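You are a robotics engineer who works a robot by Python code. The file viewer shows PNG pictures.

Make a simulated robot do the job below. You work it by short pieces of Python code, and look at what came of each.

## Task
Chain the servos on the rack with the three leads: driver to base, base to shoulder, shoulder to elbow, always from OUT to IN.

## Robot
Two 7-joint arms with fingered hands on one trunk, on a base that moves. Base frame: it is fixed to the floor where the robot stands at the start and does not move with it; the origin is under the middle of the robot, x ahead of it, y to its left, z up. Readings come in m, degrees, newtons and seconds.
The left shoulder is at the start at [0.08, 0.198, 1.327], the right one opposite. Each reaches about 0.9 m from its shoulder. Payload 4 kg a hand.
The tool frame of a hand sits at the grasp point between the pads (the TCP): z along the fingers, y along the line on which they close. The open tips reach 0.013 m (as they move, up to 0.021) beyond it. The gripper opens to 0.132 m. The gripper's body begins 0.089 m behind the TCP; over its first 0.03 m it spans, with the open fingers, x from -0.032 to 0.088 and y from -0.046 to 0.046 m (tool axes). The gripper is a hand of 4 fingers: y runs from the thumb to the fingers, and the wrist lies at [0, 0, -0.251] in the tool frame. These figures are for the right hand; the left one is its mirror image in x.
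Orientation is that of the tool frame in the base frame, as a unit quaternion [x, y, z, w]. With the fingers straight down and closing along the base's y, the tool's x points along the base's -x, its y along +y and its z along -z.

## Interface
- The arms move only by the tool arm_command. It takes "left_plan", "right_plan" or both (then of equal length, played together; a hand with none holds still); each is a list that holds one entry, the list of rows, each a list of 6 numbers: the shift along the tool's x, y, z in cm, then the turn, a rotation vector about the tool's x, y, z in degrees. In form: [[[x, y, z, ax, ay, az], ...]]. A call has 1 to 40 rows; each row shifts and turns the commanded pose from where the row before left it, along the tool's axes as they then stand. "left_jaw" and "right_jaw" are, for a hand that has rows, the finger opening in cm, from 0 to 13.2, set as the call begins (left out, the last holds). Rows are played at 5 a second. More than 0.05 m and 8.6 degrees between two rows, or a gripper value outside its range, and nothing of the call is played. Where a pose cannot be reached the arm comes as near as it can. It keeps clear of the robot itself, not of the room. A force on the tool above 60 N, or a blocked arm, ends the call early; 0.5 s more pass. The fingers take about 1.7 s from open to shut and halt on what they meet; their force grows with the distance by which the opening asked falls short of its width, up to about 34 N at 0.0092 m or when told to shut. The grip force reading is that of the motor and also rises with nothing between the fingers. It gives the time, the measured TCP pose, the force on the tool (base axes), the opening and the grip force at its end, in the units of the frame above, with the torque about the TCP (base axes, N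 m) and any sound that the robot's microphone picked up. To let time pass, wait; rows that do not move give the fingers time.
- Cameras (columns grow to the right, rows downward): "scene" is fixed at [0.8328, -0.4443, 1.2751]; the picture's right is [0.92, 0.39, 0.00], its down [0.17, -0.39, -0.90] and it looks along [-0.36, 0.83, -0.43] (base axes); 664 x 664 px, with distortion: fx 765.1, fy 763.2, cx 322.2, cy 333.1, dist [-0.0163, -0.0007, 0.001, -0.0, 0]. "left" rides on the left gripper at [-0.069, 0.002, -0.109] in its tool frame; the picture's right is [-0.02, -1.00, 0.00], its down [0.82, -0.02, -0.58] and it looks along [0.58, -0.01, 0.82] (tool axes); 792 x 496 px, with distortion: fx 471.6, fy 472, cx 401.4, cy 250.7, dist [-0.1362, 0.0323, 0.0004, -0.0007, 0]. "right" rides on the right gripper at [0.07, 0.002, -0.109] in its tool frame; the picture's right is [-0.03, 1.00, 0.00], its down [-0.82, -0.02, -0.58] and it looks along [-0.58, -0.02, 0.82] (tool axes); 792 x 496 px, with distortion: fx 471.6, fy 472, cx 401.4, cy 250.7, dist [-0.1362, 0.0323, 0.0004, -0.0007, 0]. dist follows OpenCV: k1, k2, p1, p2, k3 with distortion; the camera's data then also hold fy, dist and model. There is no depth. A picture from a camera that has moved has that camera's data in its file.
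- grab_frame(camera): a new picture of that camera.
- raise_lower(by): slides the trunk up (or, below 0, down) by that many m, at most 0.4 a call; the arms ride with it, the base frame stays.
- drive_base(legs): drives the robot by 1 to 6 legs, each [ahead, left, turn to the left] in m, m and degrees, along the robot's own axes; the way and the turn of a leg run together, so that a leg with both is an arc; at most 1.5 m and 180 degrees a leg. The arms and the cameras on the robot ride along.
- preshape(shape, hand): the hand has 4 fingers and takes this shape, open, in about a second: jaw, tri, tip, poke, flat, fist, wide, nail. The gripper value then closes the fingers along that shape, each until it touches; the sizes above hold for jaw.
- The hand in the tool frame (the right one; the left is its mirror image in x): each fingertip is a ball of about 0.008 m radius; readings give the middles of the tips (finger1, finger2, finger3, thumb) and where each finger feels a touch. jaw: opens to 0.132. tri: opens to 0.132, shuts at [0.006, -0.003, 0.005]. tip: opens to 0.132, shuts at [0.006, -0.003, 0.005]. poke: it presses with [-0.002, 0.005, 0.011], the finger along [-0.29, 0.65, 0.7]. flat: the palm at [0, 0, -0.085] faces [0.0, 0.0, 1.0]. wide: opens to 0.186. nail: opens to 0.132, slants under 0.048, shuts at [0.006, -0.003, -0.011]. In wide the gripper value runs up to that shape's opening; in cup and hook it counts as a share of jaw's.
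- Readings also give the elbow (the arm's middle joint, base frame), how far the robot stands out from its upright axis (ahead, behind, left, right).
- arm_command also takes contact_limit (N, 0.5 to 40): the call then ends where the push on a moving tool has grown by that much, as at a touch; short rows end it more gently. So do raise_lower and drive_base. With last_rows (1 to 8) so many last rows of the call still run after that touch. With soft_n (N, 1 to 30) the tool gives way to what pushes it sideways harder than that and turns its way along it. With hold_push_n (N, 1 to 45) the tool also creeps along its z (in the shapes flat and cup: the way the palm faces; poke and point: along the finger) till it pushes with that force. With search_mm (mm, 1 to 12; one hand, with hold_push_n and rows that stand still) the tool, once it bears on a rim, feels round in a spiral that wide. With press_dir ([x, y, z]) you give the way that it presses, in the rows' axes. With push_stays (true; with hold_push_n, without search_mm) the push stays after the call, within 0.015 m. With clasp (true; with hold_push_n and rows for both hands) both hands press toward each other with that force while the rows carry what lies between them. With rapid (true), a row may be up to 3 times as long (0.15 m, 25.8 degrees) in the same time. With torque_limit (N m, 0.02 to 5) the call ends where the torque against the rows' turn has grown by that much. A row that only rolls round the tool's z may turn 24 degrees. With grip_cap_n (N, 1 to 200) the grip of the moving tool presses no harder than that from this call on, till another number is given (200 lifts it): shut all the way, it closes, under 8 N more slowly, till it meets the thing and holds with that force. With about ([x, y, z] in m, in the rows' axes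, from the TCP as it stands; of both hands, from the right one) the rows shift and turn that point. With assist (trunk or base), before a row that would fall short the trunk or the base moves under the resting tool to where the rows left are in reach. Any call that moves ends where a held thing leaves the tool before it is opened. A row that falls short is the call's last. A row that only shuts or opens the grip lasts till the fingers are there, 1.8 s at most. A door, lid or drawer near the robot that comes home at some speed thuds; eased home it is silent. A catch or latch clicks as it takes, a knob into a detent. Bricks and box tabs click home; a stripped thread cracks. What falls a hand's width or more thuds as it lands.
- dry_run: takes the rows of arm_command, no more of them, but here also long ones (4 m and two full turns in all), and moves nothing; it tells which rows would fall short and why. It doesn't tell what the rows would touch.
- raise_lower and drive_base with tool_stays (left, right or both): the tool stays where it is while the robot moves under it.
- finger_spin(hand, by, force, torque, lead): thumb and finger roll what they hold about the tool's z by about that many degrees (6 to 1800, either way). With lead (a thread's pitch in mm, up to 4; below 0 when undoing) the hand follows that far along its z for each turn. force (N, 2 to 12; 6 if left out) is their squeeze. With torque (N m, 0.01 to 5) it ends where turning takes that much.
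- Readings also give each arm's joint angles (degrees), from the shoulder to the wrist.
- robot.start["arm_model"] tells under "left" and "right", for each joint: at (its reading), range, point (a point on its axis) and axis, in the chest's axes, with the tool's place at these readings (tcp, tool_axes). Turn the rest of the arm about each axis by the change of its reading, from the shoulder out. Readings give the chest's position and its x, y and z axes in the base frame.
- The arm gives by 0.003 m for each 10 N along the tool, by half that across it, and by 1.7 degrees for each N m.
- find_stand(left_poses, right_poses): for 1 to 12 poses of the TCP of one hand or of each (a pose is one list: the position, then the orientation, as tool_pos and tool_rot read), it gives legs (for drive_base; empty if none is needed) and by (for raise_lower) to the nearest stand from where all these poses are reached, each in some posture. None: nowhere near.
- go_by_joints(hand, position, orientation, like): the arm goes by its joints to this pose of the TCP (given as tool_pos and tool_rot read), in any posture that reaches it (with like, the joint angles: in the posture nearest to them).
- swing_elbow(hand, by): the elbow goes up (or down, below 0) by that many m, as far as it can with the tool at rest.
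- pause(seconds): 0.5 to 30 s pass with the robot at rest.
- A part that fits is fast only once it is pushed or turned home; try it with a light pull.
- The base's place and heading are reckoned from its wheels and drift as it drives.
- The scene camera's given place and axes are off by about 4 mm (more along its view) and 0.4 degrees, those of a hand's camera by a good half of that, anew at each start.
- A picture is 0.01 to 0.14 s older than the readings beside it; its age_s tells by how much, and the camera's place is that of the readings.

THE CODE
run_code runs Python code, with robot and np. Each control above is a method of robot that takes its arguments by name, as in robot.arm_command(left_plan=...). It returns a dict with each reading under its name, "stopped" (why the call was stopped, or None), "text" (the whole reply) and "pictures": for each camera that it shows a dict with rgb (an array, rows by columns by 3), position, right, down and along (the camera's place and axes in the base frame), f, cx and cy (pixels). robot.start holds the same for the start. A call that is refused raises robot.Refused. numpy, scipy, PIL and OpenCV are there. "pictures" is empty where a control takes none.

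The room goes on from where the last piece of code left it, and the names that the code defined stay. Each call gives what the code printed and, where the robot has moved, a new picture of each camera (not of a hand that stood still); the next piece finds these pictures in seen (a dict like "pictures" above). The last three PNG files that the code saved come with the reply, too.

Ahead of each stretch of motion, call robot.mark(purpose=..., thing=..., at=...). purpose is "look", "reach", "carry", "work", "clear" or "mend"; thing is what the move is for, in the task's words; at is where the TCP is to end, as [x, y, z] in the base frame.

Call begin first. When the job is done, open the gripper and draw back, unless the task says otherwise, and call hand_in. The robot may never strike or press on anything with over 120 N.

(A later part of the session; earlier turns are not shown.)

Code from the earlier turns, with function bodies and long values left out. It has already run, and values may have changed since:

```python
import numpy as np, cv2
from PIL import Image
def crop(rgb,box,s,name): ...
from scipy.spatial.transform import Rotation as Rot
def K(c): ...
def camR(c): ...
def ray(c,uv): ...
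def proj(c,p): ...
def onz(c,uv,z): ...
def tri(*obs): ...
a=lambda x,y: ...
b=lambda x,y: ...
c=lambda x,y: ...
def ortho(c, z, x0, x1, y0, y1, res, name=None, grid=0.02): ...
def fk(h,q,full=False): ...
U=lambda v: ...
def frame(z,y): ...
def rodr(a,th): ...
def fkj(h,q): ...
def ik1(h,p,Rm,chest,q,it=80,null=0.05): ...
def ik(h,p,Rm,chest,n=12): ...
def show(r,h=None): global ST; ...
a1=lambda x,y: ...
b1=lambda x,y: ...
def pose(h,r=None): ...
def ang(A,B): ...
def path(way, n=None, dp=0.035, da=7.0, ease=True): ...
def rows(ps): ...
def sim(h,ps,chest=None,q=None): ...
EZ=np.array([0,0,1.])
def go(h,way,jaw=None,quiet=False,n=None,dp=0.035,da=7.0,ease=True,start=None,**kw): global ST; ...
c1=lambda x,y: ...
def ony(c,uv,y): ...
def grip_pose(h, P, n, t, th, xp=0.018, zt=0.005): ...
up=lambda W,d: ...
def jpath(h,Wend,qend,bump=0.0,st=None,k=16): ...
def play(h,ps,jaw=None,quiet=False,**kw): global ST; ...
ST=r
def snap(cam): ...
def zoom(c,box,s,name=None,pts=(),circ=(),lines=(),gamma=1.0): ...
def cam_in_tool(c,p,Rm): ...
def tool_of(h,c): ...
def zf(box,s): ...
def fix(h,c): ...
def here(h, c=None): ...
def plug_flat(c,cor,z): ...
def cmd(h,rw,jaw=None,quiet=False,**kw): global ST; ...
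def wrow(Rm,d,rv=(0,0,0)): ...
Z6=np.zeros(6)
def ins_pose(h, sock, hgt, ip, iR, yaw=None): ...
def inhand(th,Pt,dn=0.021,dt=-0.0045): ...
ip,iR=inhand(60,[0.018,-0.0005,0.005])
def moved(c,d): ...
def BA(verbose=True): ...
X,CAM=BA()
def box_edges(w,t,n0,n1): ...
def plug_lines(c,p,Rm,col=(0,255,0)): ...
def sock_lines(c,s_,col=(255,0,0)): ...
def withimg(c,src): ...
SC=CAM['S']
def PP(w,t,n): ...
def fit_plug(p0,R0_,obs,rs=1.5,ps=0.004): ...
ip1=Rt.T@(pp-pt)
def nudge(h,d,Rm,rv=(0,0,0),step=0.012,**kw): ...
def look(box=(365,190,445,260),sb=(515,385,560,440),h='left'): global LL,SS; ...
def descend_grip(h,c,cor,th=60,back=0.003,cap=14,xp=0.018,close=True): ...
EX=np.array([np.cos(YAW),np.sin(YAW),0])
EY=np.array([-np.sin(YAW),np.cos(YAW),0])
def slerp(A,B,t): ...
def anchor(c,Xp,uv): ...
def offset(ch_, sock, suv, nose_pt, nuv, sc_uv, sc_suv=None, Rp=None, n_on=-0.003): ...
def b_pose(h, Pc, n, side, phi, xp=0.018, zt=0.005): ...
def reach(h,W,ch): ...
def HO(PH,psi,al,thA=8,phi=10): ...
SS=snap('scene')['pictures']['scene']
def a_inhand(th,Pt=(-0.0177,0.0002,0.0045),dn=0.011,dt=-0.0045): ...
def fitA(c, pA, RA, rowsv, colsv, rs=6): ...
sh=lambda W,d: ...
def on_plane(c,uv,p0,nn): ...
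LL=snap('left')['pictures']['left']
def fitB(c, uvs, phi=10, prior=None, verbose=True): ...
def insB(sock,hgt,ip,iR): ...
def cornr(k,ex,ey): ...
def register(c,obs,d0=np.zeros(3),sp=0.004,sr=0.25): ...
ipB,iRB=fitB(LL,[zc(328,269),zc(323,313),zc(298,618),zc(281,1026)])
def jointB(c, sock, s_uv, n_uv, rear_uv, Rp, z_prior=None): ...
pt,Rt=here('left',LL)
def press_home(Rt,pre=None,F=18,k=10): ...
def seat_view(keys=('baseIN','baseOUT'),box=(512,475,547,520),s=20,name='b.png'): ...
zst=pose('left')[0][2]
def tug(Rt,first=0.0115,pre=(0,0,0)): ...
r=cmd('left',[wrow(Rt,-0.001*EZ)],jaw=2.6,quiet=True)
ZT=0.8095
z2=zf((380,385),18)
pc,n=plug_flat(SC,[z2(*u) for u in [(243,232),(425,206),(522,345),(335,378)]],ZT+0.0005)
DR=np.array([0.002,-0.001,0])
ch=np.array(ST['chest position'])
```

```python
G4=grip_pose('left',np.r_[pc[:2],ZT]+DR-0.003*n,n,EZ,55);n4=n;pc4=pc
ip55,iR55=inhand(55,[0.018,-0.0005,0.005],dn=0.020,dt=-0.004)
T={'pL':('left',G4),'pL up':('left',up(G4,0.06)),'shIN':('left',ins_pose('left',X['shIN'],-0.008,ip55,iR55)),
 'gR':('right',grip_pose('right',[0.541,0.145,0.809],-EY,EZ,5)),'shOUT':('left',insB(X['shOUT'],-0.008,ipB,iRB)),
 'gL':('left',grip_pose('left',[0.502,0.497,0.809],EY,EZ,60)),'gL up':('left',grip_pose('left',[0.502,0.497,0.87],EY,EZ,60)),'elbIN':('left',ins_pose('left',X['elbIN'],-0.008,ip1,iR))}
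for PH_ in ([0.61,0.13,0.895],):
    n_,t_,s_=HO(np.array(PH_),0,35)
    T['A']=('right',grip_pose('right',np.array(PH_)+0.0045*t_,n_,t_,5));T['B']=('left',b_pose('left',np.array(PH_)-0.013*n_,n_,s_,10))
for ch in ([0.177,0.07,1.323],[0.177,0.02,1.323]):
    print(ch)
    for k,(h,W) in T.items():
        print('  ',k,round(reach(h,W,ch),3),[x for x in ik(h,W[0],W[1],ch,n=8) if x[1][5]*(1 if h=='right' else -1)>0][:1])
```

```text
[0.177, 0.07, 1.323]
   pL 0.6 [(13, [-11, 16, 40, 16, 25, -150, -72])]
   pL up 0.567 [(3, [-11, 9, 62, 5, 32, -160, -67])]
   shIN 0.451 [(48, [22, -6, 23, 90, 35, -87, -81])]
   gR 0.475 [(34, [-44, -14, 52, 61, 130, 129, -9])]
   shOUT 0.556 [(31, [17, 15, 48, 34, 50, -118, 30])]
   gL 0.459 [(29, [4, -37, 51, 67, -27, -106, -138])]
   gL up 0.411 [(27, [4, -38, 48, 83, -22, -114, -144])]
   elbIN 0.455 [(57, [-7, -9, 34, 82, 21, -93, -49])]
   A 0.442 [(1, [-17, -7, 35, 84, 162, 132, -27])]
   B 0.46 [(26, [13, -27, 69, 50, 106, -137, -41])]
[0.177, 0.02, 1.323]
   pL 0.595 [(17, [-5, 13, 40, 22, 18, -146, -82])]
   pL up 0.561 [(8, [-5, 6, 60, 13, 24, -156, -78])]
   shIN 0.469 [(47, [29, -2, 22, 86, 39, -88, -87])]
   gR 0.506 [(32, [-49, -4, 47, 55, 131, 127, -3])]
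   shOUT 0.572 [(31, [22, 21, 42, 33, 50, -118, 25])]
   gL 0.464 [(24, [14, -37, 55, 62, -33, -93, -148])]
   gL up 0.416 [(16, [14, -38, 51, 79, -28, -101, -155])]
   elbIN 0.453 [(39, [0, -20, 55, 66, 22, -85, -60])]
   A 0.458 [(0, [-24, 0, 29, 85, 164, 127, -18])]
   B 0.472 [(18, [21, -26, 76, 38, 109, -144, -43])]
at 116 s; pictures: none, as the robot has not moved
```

```python
TH4=53
G4=grip_pose('left',np.r_[pc4[:2],ZT]+DR-0.003*n4,n4,EZ,TH4)
SH=np.array([0,-0.11,0]);ch=np.array(ST['chest position'])
H4=(G4[0]-SH+[0,0,0.03],G4[1])
qh,e=ik1('left',H4[0],H4[1],ch,[-10,12,48,14,26,-152,-72]);print(qh,e)
st=here('left',LL)
w1=(st[0]-0.008*EY+0.03*EZ,st[1]);w2=(st[0]-0.012*EY-0.01*EX+0.075*EZ,st[1])
q2,e=ik1('left',w2[0],w2[1],ch,ST['left_joint angles']);print(q2,e)
way=[st,w1,w2]
for t in np.linspace(0,1,11)[1:-1]:
    p_,R_,_,_=fkj('left',q2+(qh-q2)*t);p0_=fkj('left',q2)[0]
    way.append((p_+ch+np.array([0,0,0.025*np.sin(np.pi*t)]),R_))
way.append(H4)
ps=path(way,dp=0.03,da=8);print(len(ps))
o=sim('left',ps)
for (p_,R_),q_ in list(zip(ps,o))[::2]: print(p_.round(3),'cam',(p_+R_@[-0.09,0,-0.12]).round(3),'wrist',(p_-0.251*R_[:,2]).round(3),q_.round(0))
print(robot.dry_run(left_plan=[rows(ps)])['text'])
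```

```text
[  -9.339     8.3578   54.6835   13.5936   26.9978 -153.3618  -73.6267] 1.3597399555105182e-13
[ -24.431    30.8141   39.7793   31.9934   46.8432 -116.8371   70.7633] 2.423651445728339e-13
25
[0.791 0.102 0.867] cam [0.793 0.034 1.001] wrist [0.775 0.145 1.114] [ -23.   35.   25.   34.   41. -105.   62.    0.]
[0.792 0.093 0.9  ] cam [0.793 0.026 1.034] wrist [0.776 0.137 1.147] [ -24.   35.   27.   36.   44. -111.   66.    0.]
[0.779 0.095 0.939] cam [0.776 0.024 1.071] wrist [0.768 0.132 1.188] [ -24.   31.   39.   32.   47. -119.   67.    0.]
[0.768 0.144 0.922] cam [0.747 0.061 1.045] wrist [0.769 0.154 1.173] [ -22.   28.   43.   30.   46. -124.   52.    0.]
[0.754 0.186 0.909] cam [0.718 0.1   1.027] wrist [0.769 0.171 1.16 ] [ -21.   25.   46.   27.   44. -129.   38.    0.]
[0.737 0.227 0.899] cam [0.689 0.144 1.014] wrist [0.767 0.187 1.145] [ -19.   23.   49.   25.   43. -134.   23.    0.]
[0.719 0.267 0.89 ] cam [0.664 0.19  1.006] wrist [0.765 0.204 1.128] [ -18.   20.   51.   22.   41. -138.    9.    0.]
[0.7   0.305 0.882] cam [0.644 0.237 1.003] wrist [0.761 0.22  1.11 ] [ -16.   17.   54.   20.   39. -142.   -6.    0.]
[0.68  0.34  0.874] cam [0.63  0.283 1.004] wrist [0.755 0.236 1.089] [ -15.   15.   55.   18.   37. -145.  -21.    0.]
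[0.66  0.374 0.868] cam [0.624 0.326 1.005] wrist [0.749 0.251 1.067] [ -13.   13.   56.   16.   34. -148.  -36.    0.]
[0.639 0.405 0.862] cam [0.624 0.365 1.006] wrist [0.742 0.266 1.044] [ -12.   11.   56.   15.   32. -150.  -51.    0.]
[0.619 0.434 0.858] cam [0.629 0.399 1.004] wrist [0.733 0.28  1.021] [ -10.    9.   55.   14.   29. -152.  -65.    0.]
[0.608 0.448 0.857] cam [0.633 0.415 1.001] wrist [0.728 0.287 1.008] [  -9.    8.   55.   14.   27. -153.  -74.    0.]
every row is in reach
left fingertips at the last pose, as now bent (base frame): [[0.585, 0.449, 0.868], [0.596, 0.43, 0.839], [0.631, 0.457, 0.839], [0.618, 0.473, 0.868]]
at 116 s; pictures: scene
```

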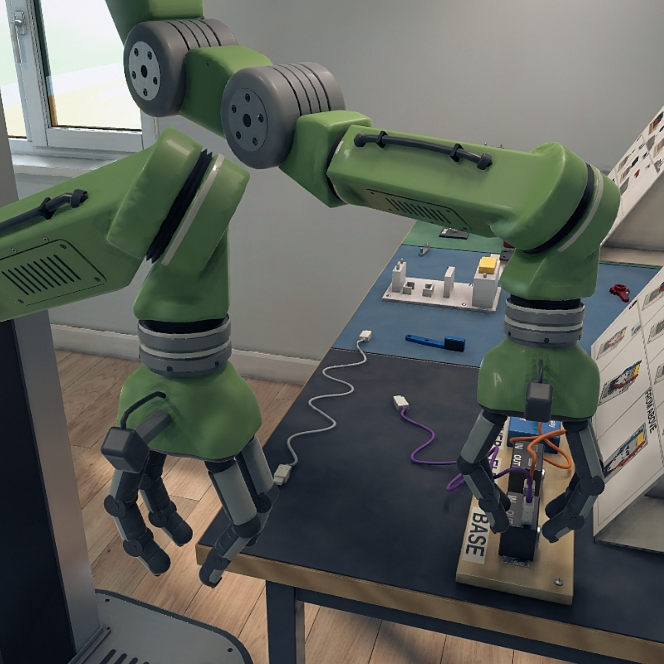

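```python
way=[st,w1,w2]
for t in np.linspace(0,1,11)[1:-1]:
    p_,R_,_,_=fkj('left',q2+(qh-q2)*t);bm=np.sin(np.pi*t**0.6)
    way.append((p_+ch+np.array([-0.06*bm,-0.015*bm,0.052*bm]),R_))
way.append(H4)
ps=path(way,dp=0.03,da=8);print(len(ps))
o=sim('left',ps)
for (p_,R_),q_ in list(zip(ps,o))[::2]: print(p_.round(3),q_.round(0))
d=robot.dry_run(left_plan=[rows(ps)]);print(d['text'])
if 'every row' in d['text']:
    robot.mark(purpose='reach',thing='other plug of the purple lead',at=list(map(float,G4[0])))
    r=play('left',ps,quiet=True)
    if not r['stopped']:
        r=robot.drive_base(legs=[[0,-0.11,0]]);show(r,'left');CMD={}
        LL=snap('left')['pictures']['left'];zoom(LL,(350,215,450,345),8,'b.png')
```

```text
26
[0.791 0.102 0.867] [ -23.   35.   25.   34.   41. -105.   62.    0.]
[0.792 0.093 0.899] [ -24.   35.   27.   36.   44. -110.   66.    0.]
[0.774 0.091 0.947] [ -25.   29.   42.   32.   48. -120.   70.    0.]
[0.723 0.125 0.955] [ -26.   15.   62.   28.   51. -131.   63.    0.]
[0.699 0.164 0.946] [ -25.    9.   68.   26.   51. -138.   51.    0.]
[0.681 0.203 0.932] [ -23.    5.   72.   24.   51. -143.   37.    0.]
[0.667 0.242 0.918] [ -22.    3.   73.   22.   49. -146.   23.    0.]
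[0.655 0.28  0.903] [ -20.    2.   73.   19.   47. -148.    7.    0.]
[0.644 0.318 0.89 ] [ -18.    2.   72.   17.   43. -150.   -9.    0.]
[0.635 0.353 0.879] [ -15.    3.   69.   16.   39. -151.  -25.    0.]
[0.626 0.387 0.869] [ -13.    4.   65.   14.   35. -152.  -41.    0.]
[0.617 0.418 0.862] [ -11.    6.   60.   14.   31. -152.  -57.    0.]
[0.61  0.444 0.858] [ -10.    8.   56.   13.   28. -153.  -71.    0.]
every row is in reach
left fingertips at the last pose, as now bent (base frame): [[0.585, 0.449, 0.868], [0.596, 0.43, 0.84], [0.631, 0.457, 0.839], [0.618, 0.474, 0.868]]
stopped: None err mm [ 2.2 -0.2  0.8] deg 0.18
time: 124.2
left_tool_pos: [0.6106, 0.3315, 0.8587]
left_tool_rot: [0.8, -0.4, -0.4, -0.2]
left_wrist_force: [0.8, -1.1, -0.7]
left_wrist_torque: [0.01, 0.01, -0.01]
left_width: 0.0263
left_grip_force: 0.1
left_shape: tip
left_fingertips: [[-0.0177, 0.0208, 0.0051], [0.0179, 0.0207, 0.0053], [0.0178, -0.0206, 0.0052], [-0.0181, -0.0213, 0.005]]
left_joint angles: [-9.7, 9.8, 45.0, 26.0, 36.2, -164.7, -65.7]
left_elbow: [0.4376, 0.2215, 1.091]
chest position: [0.1775, 0.0507, 1.3262]
at 124 s; pictures: scene, right, left, b.png
```

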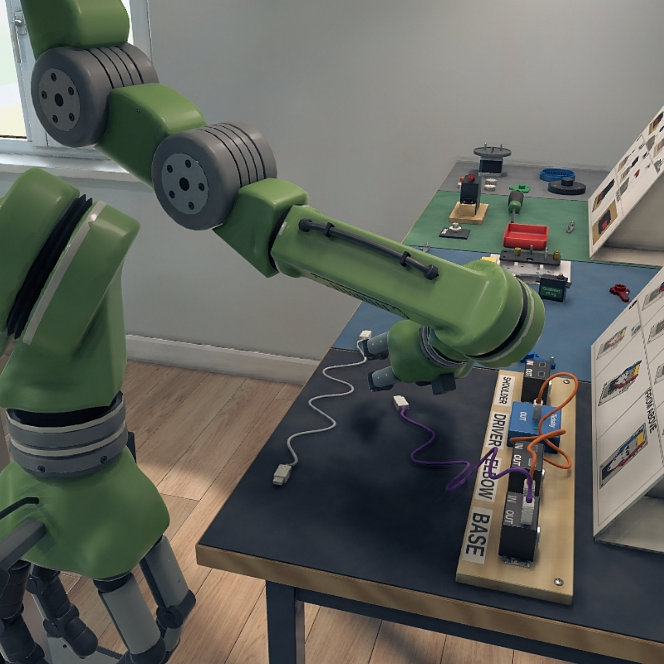

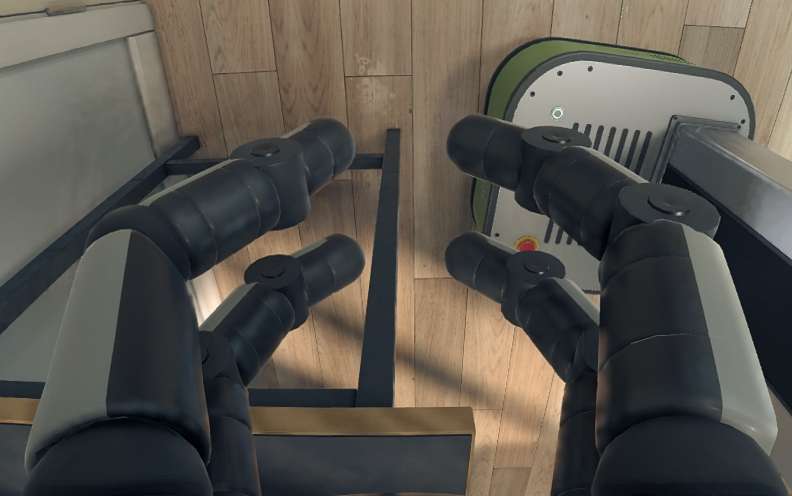

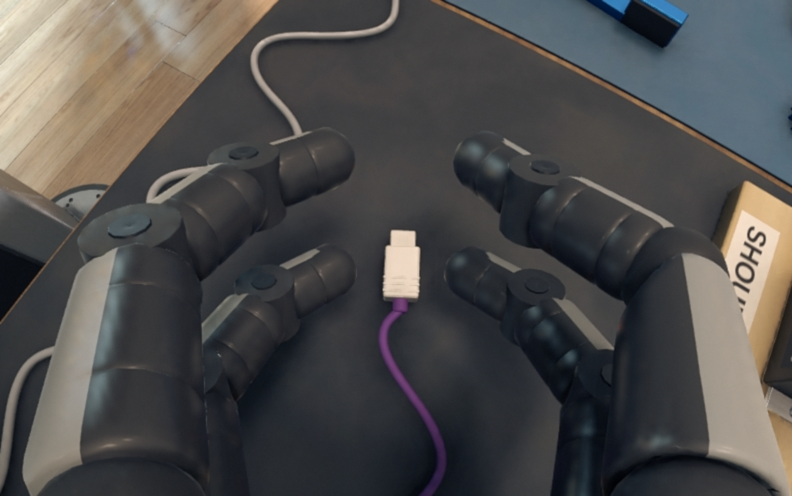

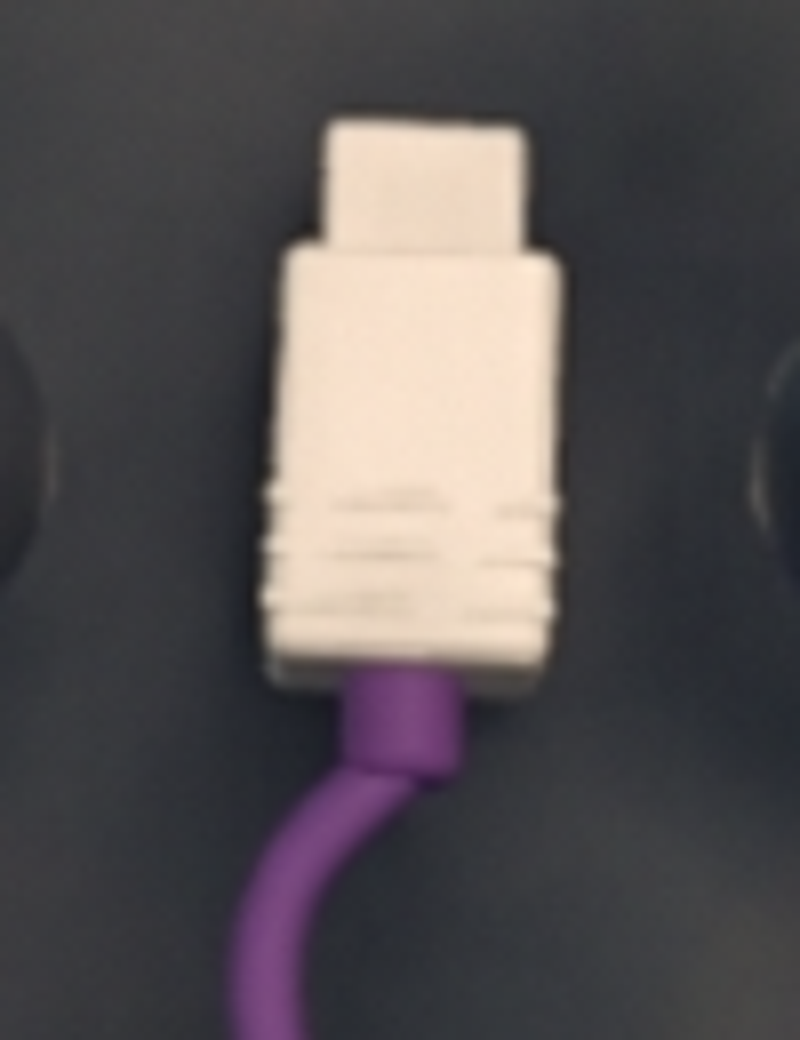

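```python
import inspect
SS=snap('scene')['pictures']['scene']
LL=snap('left')['pictures']['left']
z_=zf((350,215),8)
cor=[z_(285,243),z_(563,253),z_(548,668),z_(265,657)]
Image.fromarray(SS['rgb']).resize((1328,1328),Image.LANCZOS).save('a.png')
Image.fromarray(LL['rgb']).resize((1584,992),Image.LANCZOS).save('b.png')
zoom(LL,(350,215,450,320),8,'c.png',pts=cor,gamma=0.7)
pc,n=plug_flat(LL,cor,ZT)
G=grip_pose('left',np.r_[pc[:2],ZT+0.001]-0.003*n,n,EZ,53)
st=here('left',LL);print(G[0]-st[0],ang(G[1],st[1]))
print(sim('left',[up(G,0.01),G]).round(1))
```

```text
plug centre [0.6119 0.332  0.8095] yaw 125.4 W 12.98 L 19.87
[-0.0016  0.0042 -0.0292] 1.5845973633038262
[[  -9.1   10.3   46.4   18.9   22.9 -149.1  -77.7    0. ]
 [  -9.1   11.8   43.    19.7   21.5 -147.   -78.6    0. ]]
at 124 s; pictures: a.png, b.png, c.png
```

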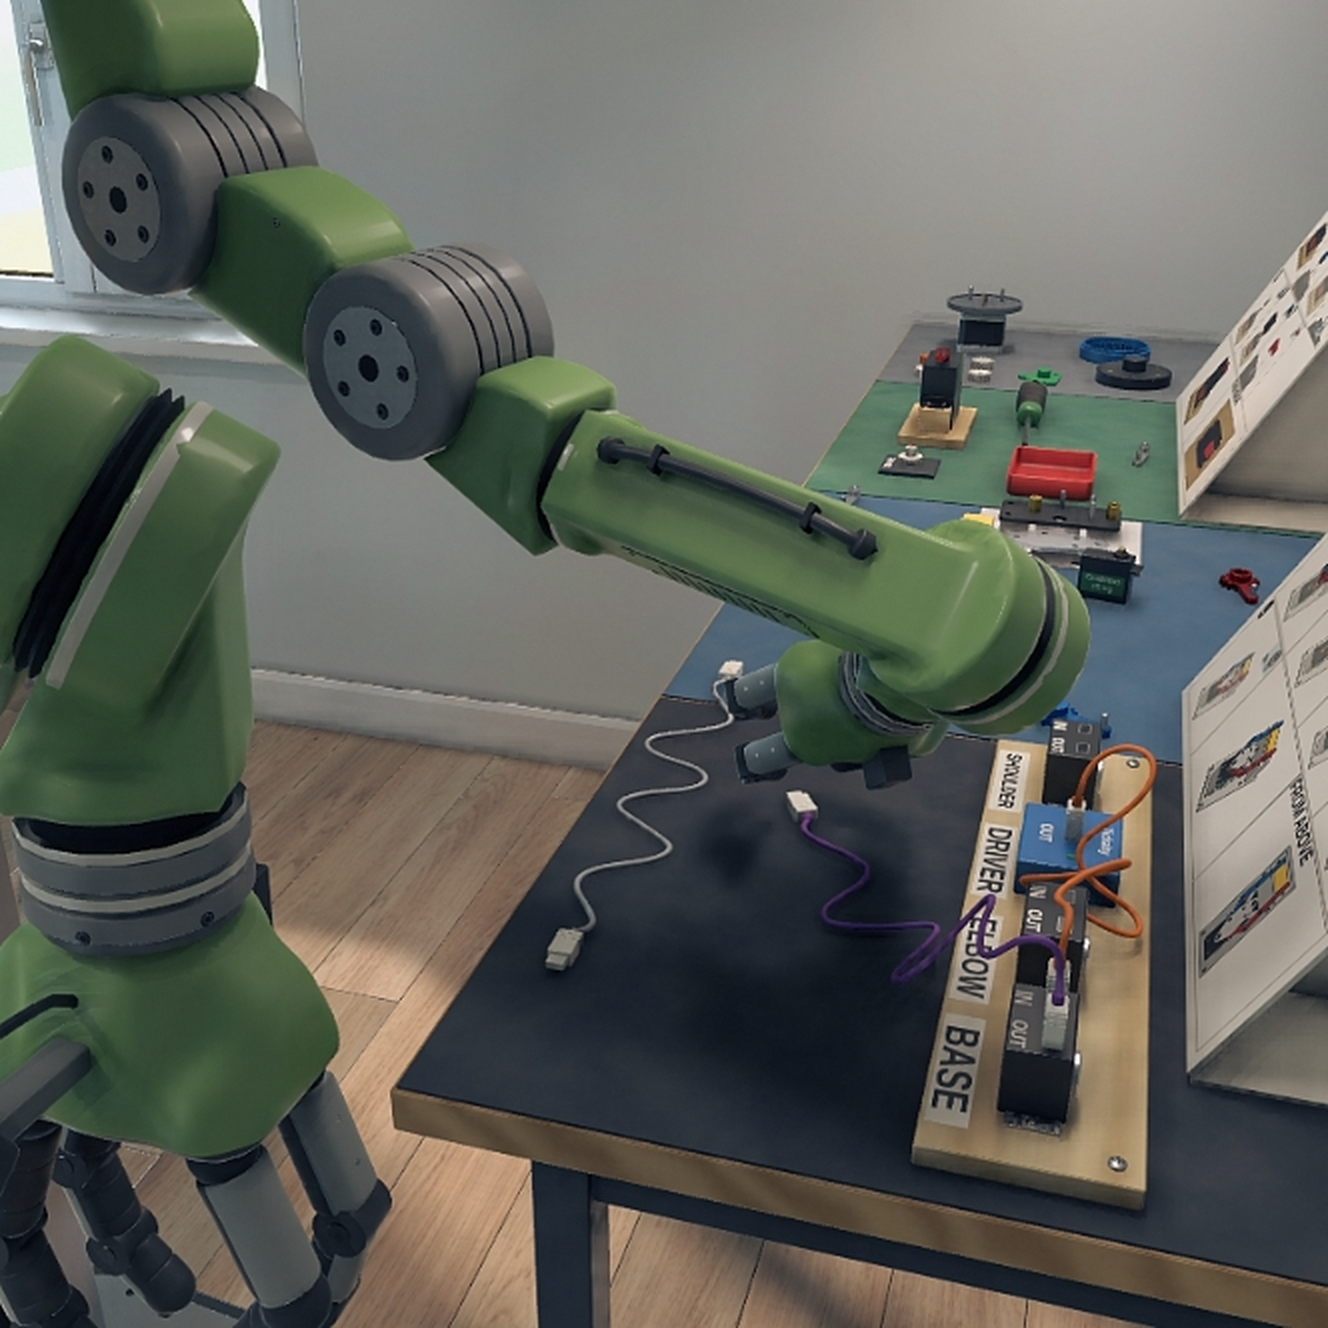

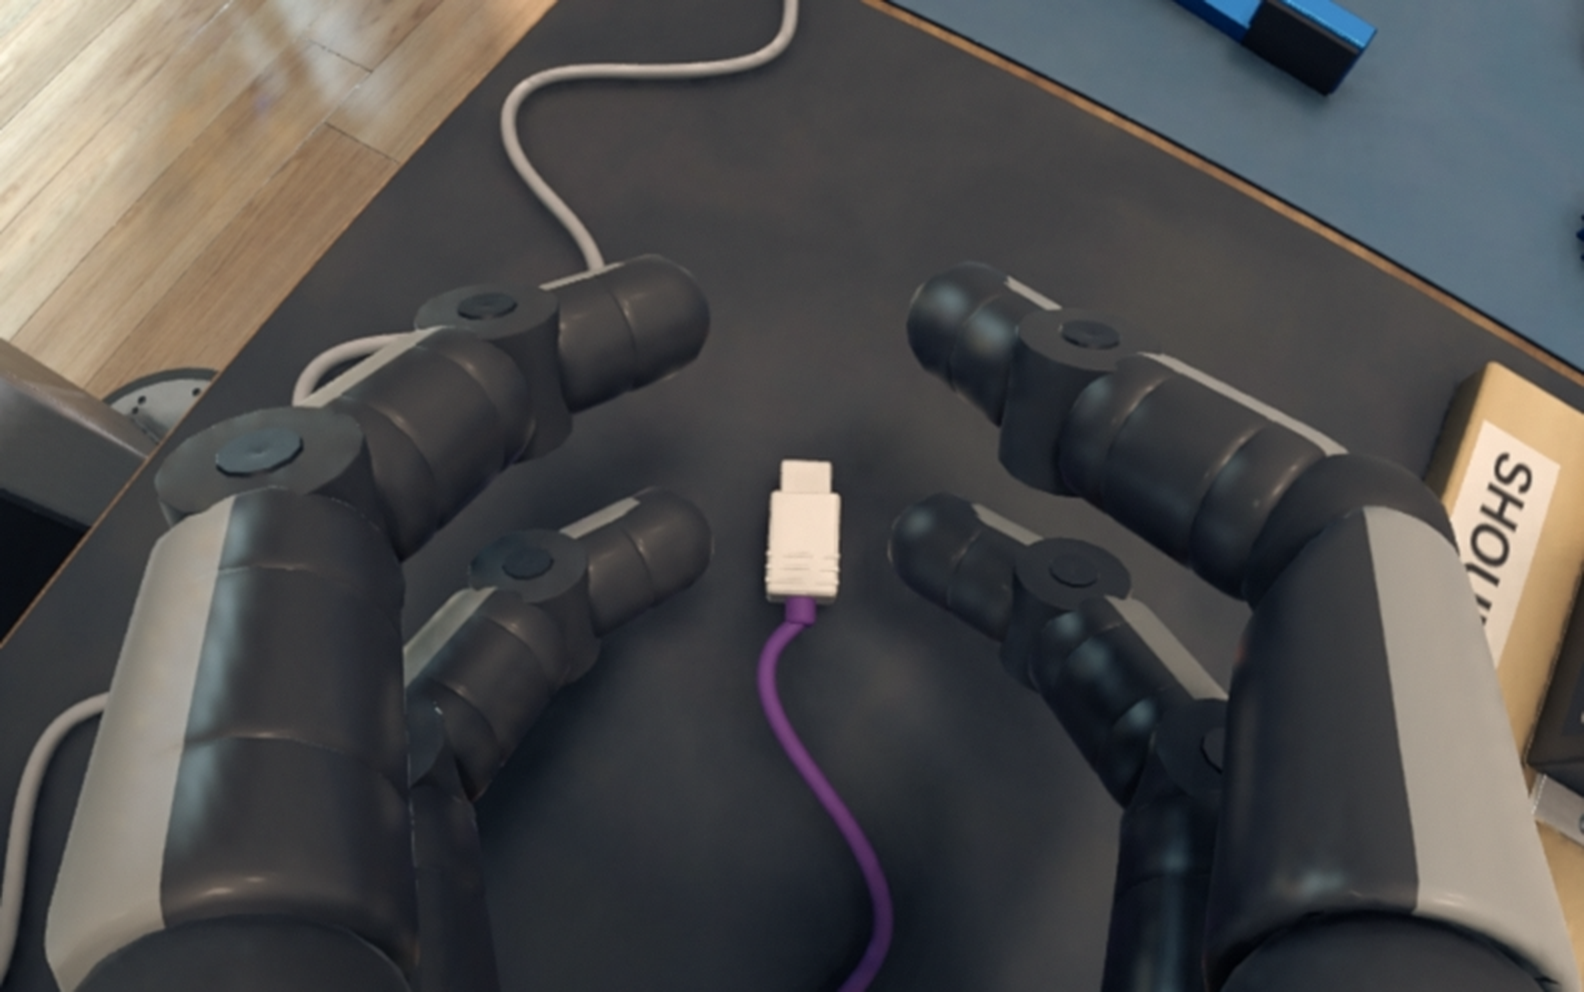

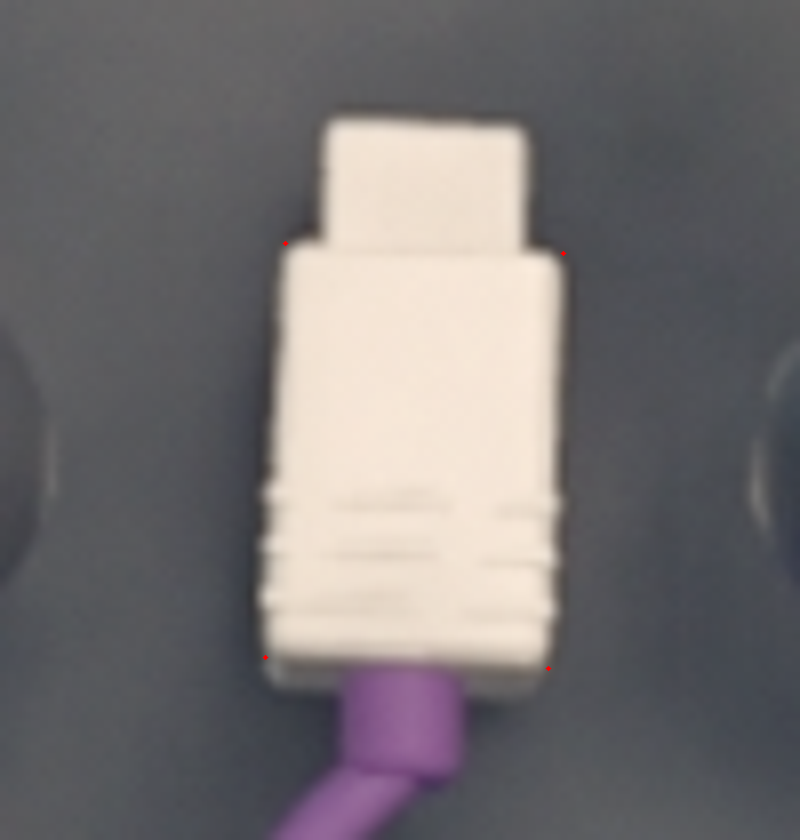

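```python
robot.mark(purpose='reach',thing='free plug of the purple lead (base to shoulder)',at=[float(x) for x in G[0]])
G4,pc4,n4=descend_grip('left',LL,cor,th=53)
print(ST['text'])
look(box=(340,200,460,300),sb=(360,370,440,430))
```

```text
plug centre [0.6119 0.332  0.8095] yaw 125.4 W 12.98 L 19.87
delta mm [ -1.6   4.2 -29.2] 1.58
stopped: stopped in row 7 (left hand): the force on the tool changed by as much as was asked; the commanded pose now lies on the row's line, as far along as the tool got err mm [-0.3  1.6  4.7] deg 0.13
[0.6094, 0.3367, 0.8281] None [0.0, 0.2, -0.6]
time: 126.7
left_tool_pos: [0.6094, 0.3367, 0.8281]
left_tool_rot: [0.796, -0.41, -0.396, -0.205]
left_wrist_force: [0.0, 0.2, -0.6]
left_wrist_torque: [0.0, -0.02, 0.01]
left_width: 0.0259
left_grip_force: 0.0
left_shape: tip
left_fingertips: [[-0.0177, 0.0208, 0.0051], [0.0179, 0.0207, 0.0053], [0.0176, -0.0212, 0.0048], [-0.0181, -0.0213, 0.005]]
left_joint angles: [-9.8, 12.8, 35.2, 29.7, 26.2, -153.3, -74.9]
left_elbow: [0.4387, 0.2184, 1.0832]
right_tool_pos: [0.5799, -0.185, 0.8937]
right_tool_rot: [0.743, -0.668, 0.03, 0.026]
right_wrist_force: [0.5, -1.2, -0.3]
right_wrist_torque: [-0.01, 0.01, -0.01]
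right_width: 0.0248
right_grip_force: 0.0
right_shape: tip
right_fingertips: [[0.0176, 0.0197, 0.0055], [-0.0179, 0.0197, 0.005], [-0.0183, -0.0196, 0.0053], [0.0179, -0.02, 0.005]]
right_joint angles: [4.2, -35.3, 67.2, 79.1, 119.6, 142.4, -67.4]
right_elbow: [0.2749, -0.146, 1.0691]
left joints allow a turn about the tool's z of: [100.0, -250.0]
trunk travel left (down, up): [-0.74, 0.1]
robot x, y, heading: [0.1773, 0.055, 0.4]
stands out: [0.606, 0.275, 0.317, 0.326]
chest position: [0.1774, 0.0535, 1.3292]
chest axes: [[1.0, 0.0055, -0.0021], [-0.0055, 1.0, 0.0002], [0.0021, -0.0002, 1.0]]
stopped in row 7 (left hand): the force on the tool changed by as much as was asked; the commanded pose now lies on the row's line, as far along as the tool got
tool from camera [0.6095 0.3366 0.8277]
at 127 s; pictures: scene, left
```

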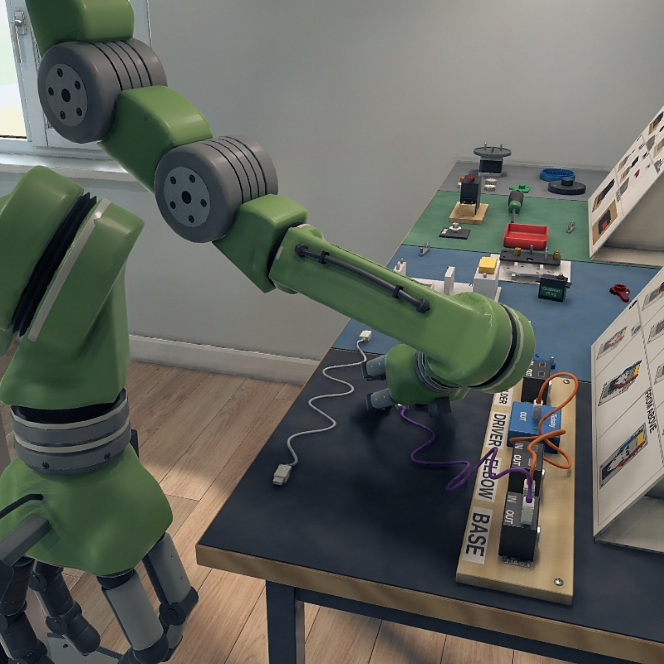

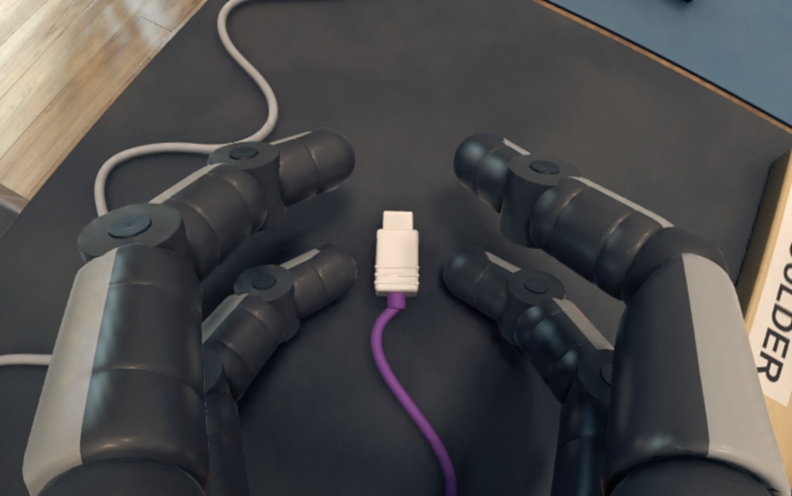

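```python
Rt=G4[1]
r=cmd('left',[wrow(Rt,-0.0007*EZ),Z6,Z6,Z6,Z6],jaw=0,grip_cap_n=14,hold_push_n=3,press_dir=Rt.T@-EZ)
LL=snap('left')['pictures']['left']
pT,RT=here('left',LL)
ip4,iR4=inhand(53,[0.018,-0.0005,0.005],dn=0.020,dt=-0.004)
zoom(LL,(350,190,450,310),8,'c.png',gamma=0.7,lines=plug_lines(LL,pT+RT@ip4,RT@iR4))
```

```text
time: 128.6
left_tool_pos: [0.6096, 0.3367, 0.8263]
left_tool_rot: [0.797, -0.41, -0.395, -0.204]
left_wrist_force: [1.1, -0.3, 1.2]
left_mean force: [-0.36, 0.06, 1.79]
left_wrist_torque: [-0.01, 0.02, 0.02]
left_width: 0.0028
left_grip_force: 15.0
left_shape: tip
left_fingertips: [[-0.0183, 0.006, 0.0039], [0.0182, 0.0113, 0.0038], [0.0183, -0.0114, 0.0051], [-0.0188, -0.0041, 0.0042]]
left_touch: [-, [0.0194, 0.0071, 0.0052], [0.0192, -0.0063, 0.0051], -]
left_joint angles: [-9.7, 13.0, 34.8, 29.8, 25.9, -153.0, -75.2]
left_elbow: [0.4364, 0.2234, 1.0802]
left joints allow a turn about the tool's z of: [100.0, -250.0]
chest position: [0.177, 0.0534, 1.3293]
at 129 s; pictures: scene, left, c.png
```

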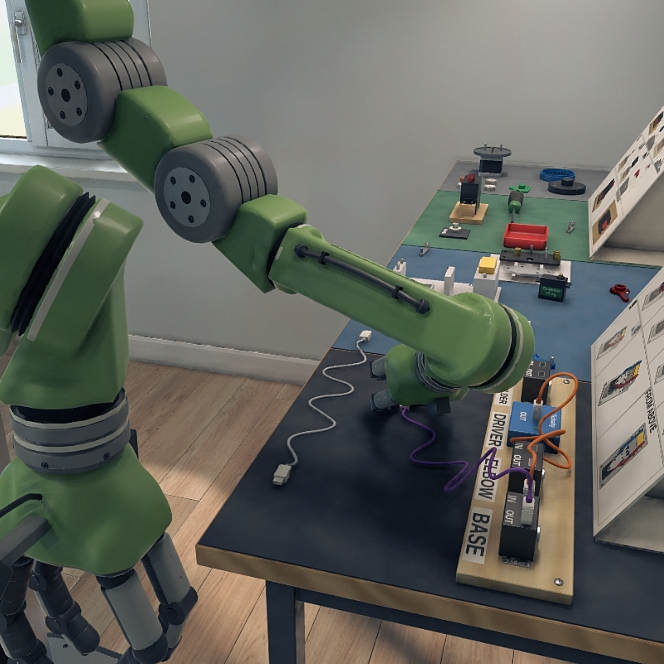

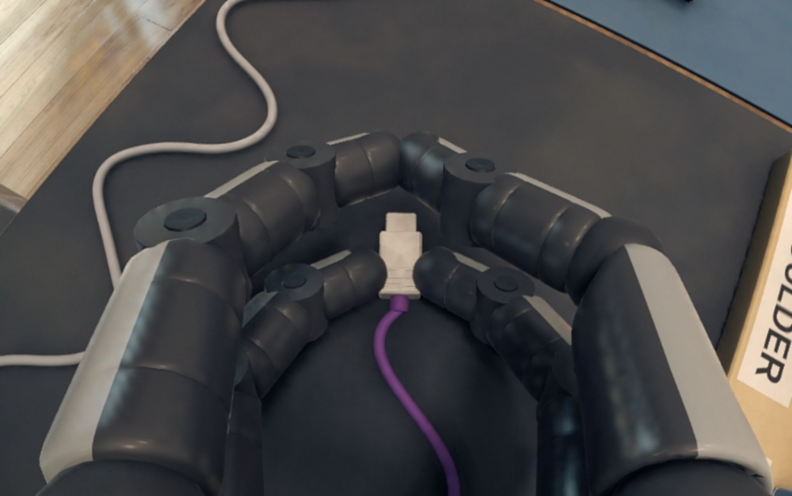

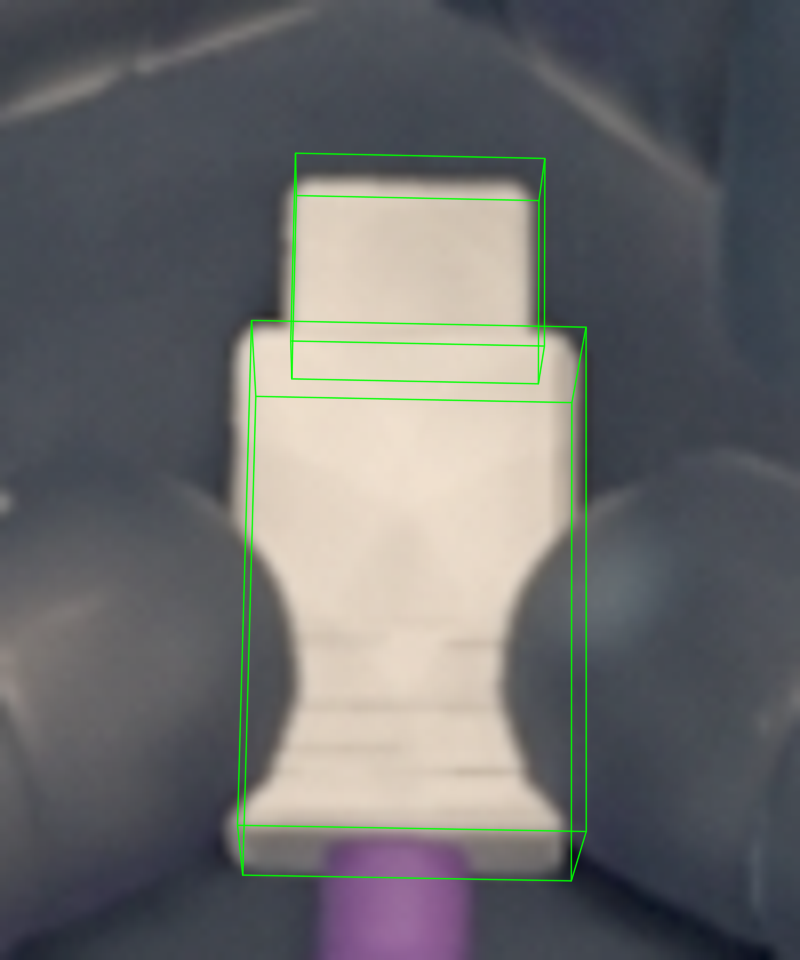

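```python
z_=zf((350,190),8)
a=onz(LL,z_(410,180),ZT-0.00225);b=onz(LL,z_(407,329),ZT);c_=onz(LL,z_(396,826),ZT)
print(a,b,c_,np.linalg.norm(b-c_),np.linalg.norm((a-b)[:2]))
nn=U((a-c_)*[1,1,0]);print(np.degrees(np.arctan2(nn[1],nn[0])))
nose=np.r_[a[:2],ZT-0.0045]
print('ip',RT.T@(nose-pT),'model',ip4,'n in tool',RT.T@nn, iR4[:,2])
ip4=RT.T@(nose-pT)
# odometry offset estimate: plug in the rack frame from the scene camera was about (0.609,0.336)
DR=np.array([0.0025,-0.004,0])
I4=ins_pose('left',X['shIN']+DR,0.010,ip4,iR4)
print(I4[0],Rot.from_matrix(I4[1]).as_quat(),ang(I4[1],RT),reach('left',I4,ST['chest position']))
print(ik('left',*I4,ST['chest position']))
st=(pT,RT)
rv=Rot.from_matrix(I4[1]@RT.T).as_rotvec();print(np.degrees(rv))
def mid(t,p): return (np.array(p),slerp(RT,I4[1],t))
way=[up(st,0.014),mid(0.15,(0.612,0.345,0.875)),mid(0.5,(0.64,0.385,0.905)),mid(0.9,I4[0]+[-0.04,-0.005,0.035]),sh(I4,np.array([-0.004,0,0.012])),I4]
ps=path([st]+way)
S=sim('left',ps)
for (p,Rm),s_ in zip(ps,S):
    print(p.round(3),'nose',(p+Rm@ip4).round(3),'wrist',(p-0.251*Rm[:,2]).round(3),s_.round(0))
print(robot.dry_run(left_plan=[rows(ps)])['text'])
```

```text
[0.602  0.346  0.8073] [0.6061 0.3401 0.8095] [0.6175 0.3241 0.8095] 0.019618648898990294 0.007135007643089803
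125.23579015773657
ip [ 0.0096 -0.0001  0.0221] model [ 0.0092 -0.0005  0.0234] n in tool [-0.604  -0.0075  0.797 ] [-0.6018  0.      0.7986]
[0.7396 0.4163 0.8703] [ 0.947   0.0494  0.3169 -0.0165] 104.5003949768184 0.4493460814362477
[(48, [24, -6, 23, 91, 37, -86, -83])]
[-38.2213 -85.1401  47.0174]
[0.609 0.336 0.826] nose [0.602 0.346 0.805] wrist [0.726 0.174 0.978] [  -9.   13.   41.   21.   22. -147.  -78.    0.]
[0.609 0.336 0.839] nose [0.602 0.346 0.818] wrist [0.726 0.174 0.991] [  -9.   11.   46.   18.   23. -149.  -77.    0.]
[0.609 0.338 0.855] nose [0.604 0.346 0.834] wrist [0.721 0.185 1.02 ] [  -8.    5.   56.   18.   25. -149.  -76.    0.]
[0.611 0.343 0.87 ] nose [0.607 0.35  0.848] wrist [0.713 0.204 1.053] [  -6.   -2.   65.   21.   27. -148.  -76.    0.]
[0.613 0.348 0.88 ] nose [0.612 0.354 0.857] wrist [0.703 0.224 1.079] [  -3.   -7.   70.   26.   28. -146.  -76.    0.]
[0.617 0.356 0.889] nose [0.618 0.361 0.865] wrist [0.693 0.246 1.101] [  -1.  -12.   74.   32.   29. -144.  -76.    0.]
[0.623 0.365 0.896] nose [0.625 0.369 0.872] wrist [0.681 0.268 1.12 ] [   3.  -15.   75.   38.   30. -141.  -77.    0.]
[0.629 0.374 0.901] nose [0.634 0.377 0.878] wrist [0.669 0.291 1.135] [   6.  -17.   75.   44.   32. -138.  -78.    0.]
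[0.636 0.382 0.905] nose [0.643 0.384 0.882] wrist [0.656 0.311 1.145] [   9.  -19.   73.   50.   33. -135.  -79.    0.]
[0.643 0.388 0.905] nose [0.653 0.39  0.883] wrist [0.642 0.329 1.149] [  12.  -21.   71.   57.   34. -131.  -79.    0.]
[0.651 0.393 0.905] nose [0.662 0.394 0.884] wrist [0.628 0.345 1.15 ] [  14.  -22.   68.   62.   35. -126.  -80.    0.]
[0.66  0.398 0.905] nose [0.673 0.399 0.885] wrist [0.614 0.359 1.149] [  17.  -22.   65.   68.   36. -121.  -80.    0.]
[0.669 0.402 0.905] nose [0.685 0.403 0.887] wrist [0.601 0.371 1.145] [  19.  -22.   61.   73.   37. -116.  -81.    0.]
[0.681 0.406 0.905] nose [0.698 0.407 0.888] wrist [0.589 0.382 1.138] [  22.  -22.   56.   77.   38. -110.  -81.    0.]
[0.695 0.41  0.905] nose [0.713 0.412 0.89 ] wrist [0.581 0.39  1.128] [  23.  -20.   52.   81.   38. -103.  -82.    0.]
[0.717 0.414 0.898] nose [0.737 0.416 0.885] wrist [0.582 0.398 1.109] [ 24. -18.  46.  82.  38. -94. -83.   0.]
[0.736 0.416 0.882] nose [0.756 0.419 0.87 ] wrist [0.585 0.401 1.083] [ 25. -14.  39.  82.  36. -85. -84.   0.]
[0.74  0.416 0.87 ] nose [0.76  0.419 0.858] wrist [0.589 0.401 1.071] [ 24. -12.  35.  83.  36. -83. -85.   0.]
every row is in reach
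left fingertips at the last pose, as now bent (base frame): [[0.73, 0.409, 0.857], [0.759, 0.406, 0.878], [0.757, 0.429, 0.877], [0.729, 0.419, 0.857]]
at 129 s; pictures: scene
```

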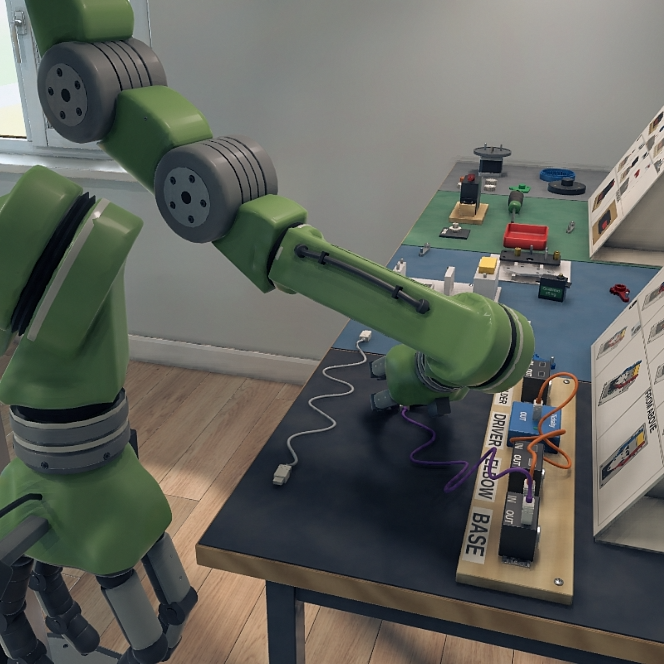

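```python
robot.mark(purpose='carry',thing='purple lead plug to the shoulder servo IN socket',at=[float(x) for x in I4[0]])
r=play('left',ps)
bx=proj(SC,X['shIN']);print(bx)
sb4=(int(bx[0])-22,int(bx[1])-38,int(bx[0])+23,int(bx[1])+22)
look(box=(355,170,455,260),sb=sb4);print(sb4)
```

```text
time: 132.5
left_tool_pos: [0.7411, 0.4172, 0.8704]
left_tool_rot: [0.947, 0.048, 0.317, -0.015]
left_wrist_force: [0.6, -0.6, -0.4]
left_wrist_torque: [0.01, -0.02, 0.0]
left_width: 0.0016
left_grip_force: 14.2
left_shape: tip
left_fingertips: [[-0.0183, 0.006, 0.0039], [0.0178, 0.0054, 0.0017], [0.018, -0.0047, 0.0014], [-0.0188, -0.0041, 0.0042]]
left_joint angles: [23.8, -17.9, 46.9, 72.9, 34.3, -78.8, -87.2]
left_elbow: [0.3084, 0.2771, 1.0433]
left joints allow a turn about the tool's z of: [80.0, -270.0]
chest position: [0.1765, 0.0543, 1.3335]
stopped: None err mm [1.5 0.9 0.1] deg 0.24
[541.7125 363.78  ]
tool from camera [0.7406 0.4166 0.87  ]
(519, 325, 564, 385)
at 134 s; pictures: scene, left, a.png
```

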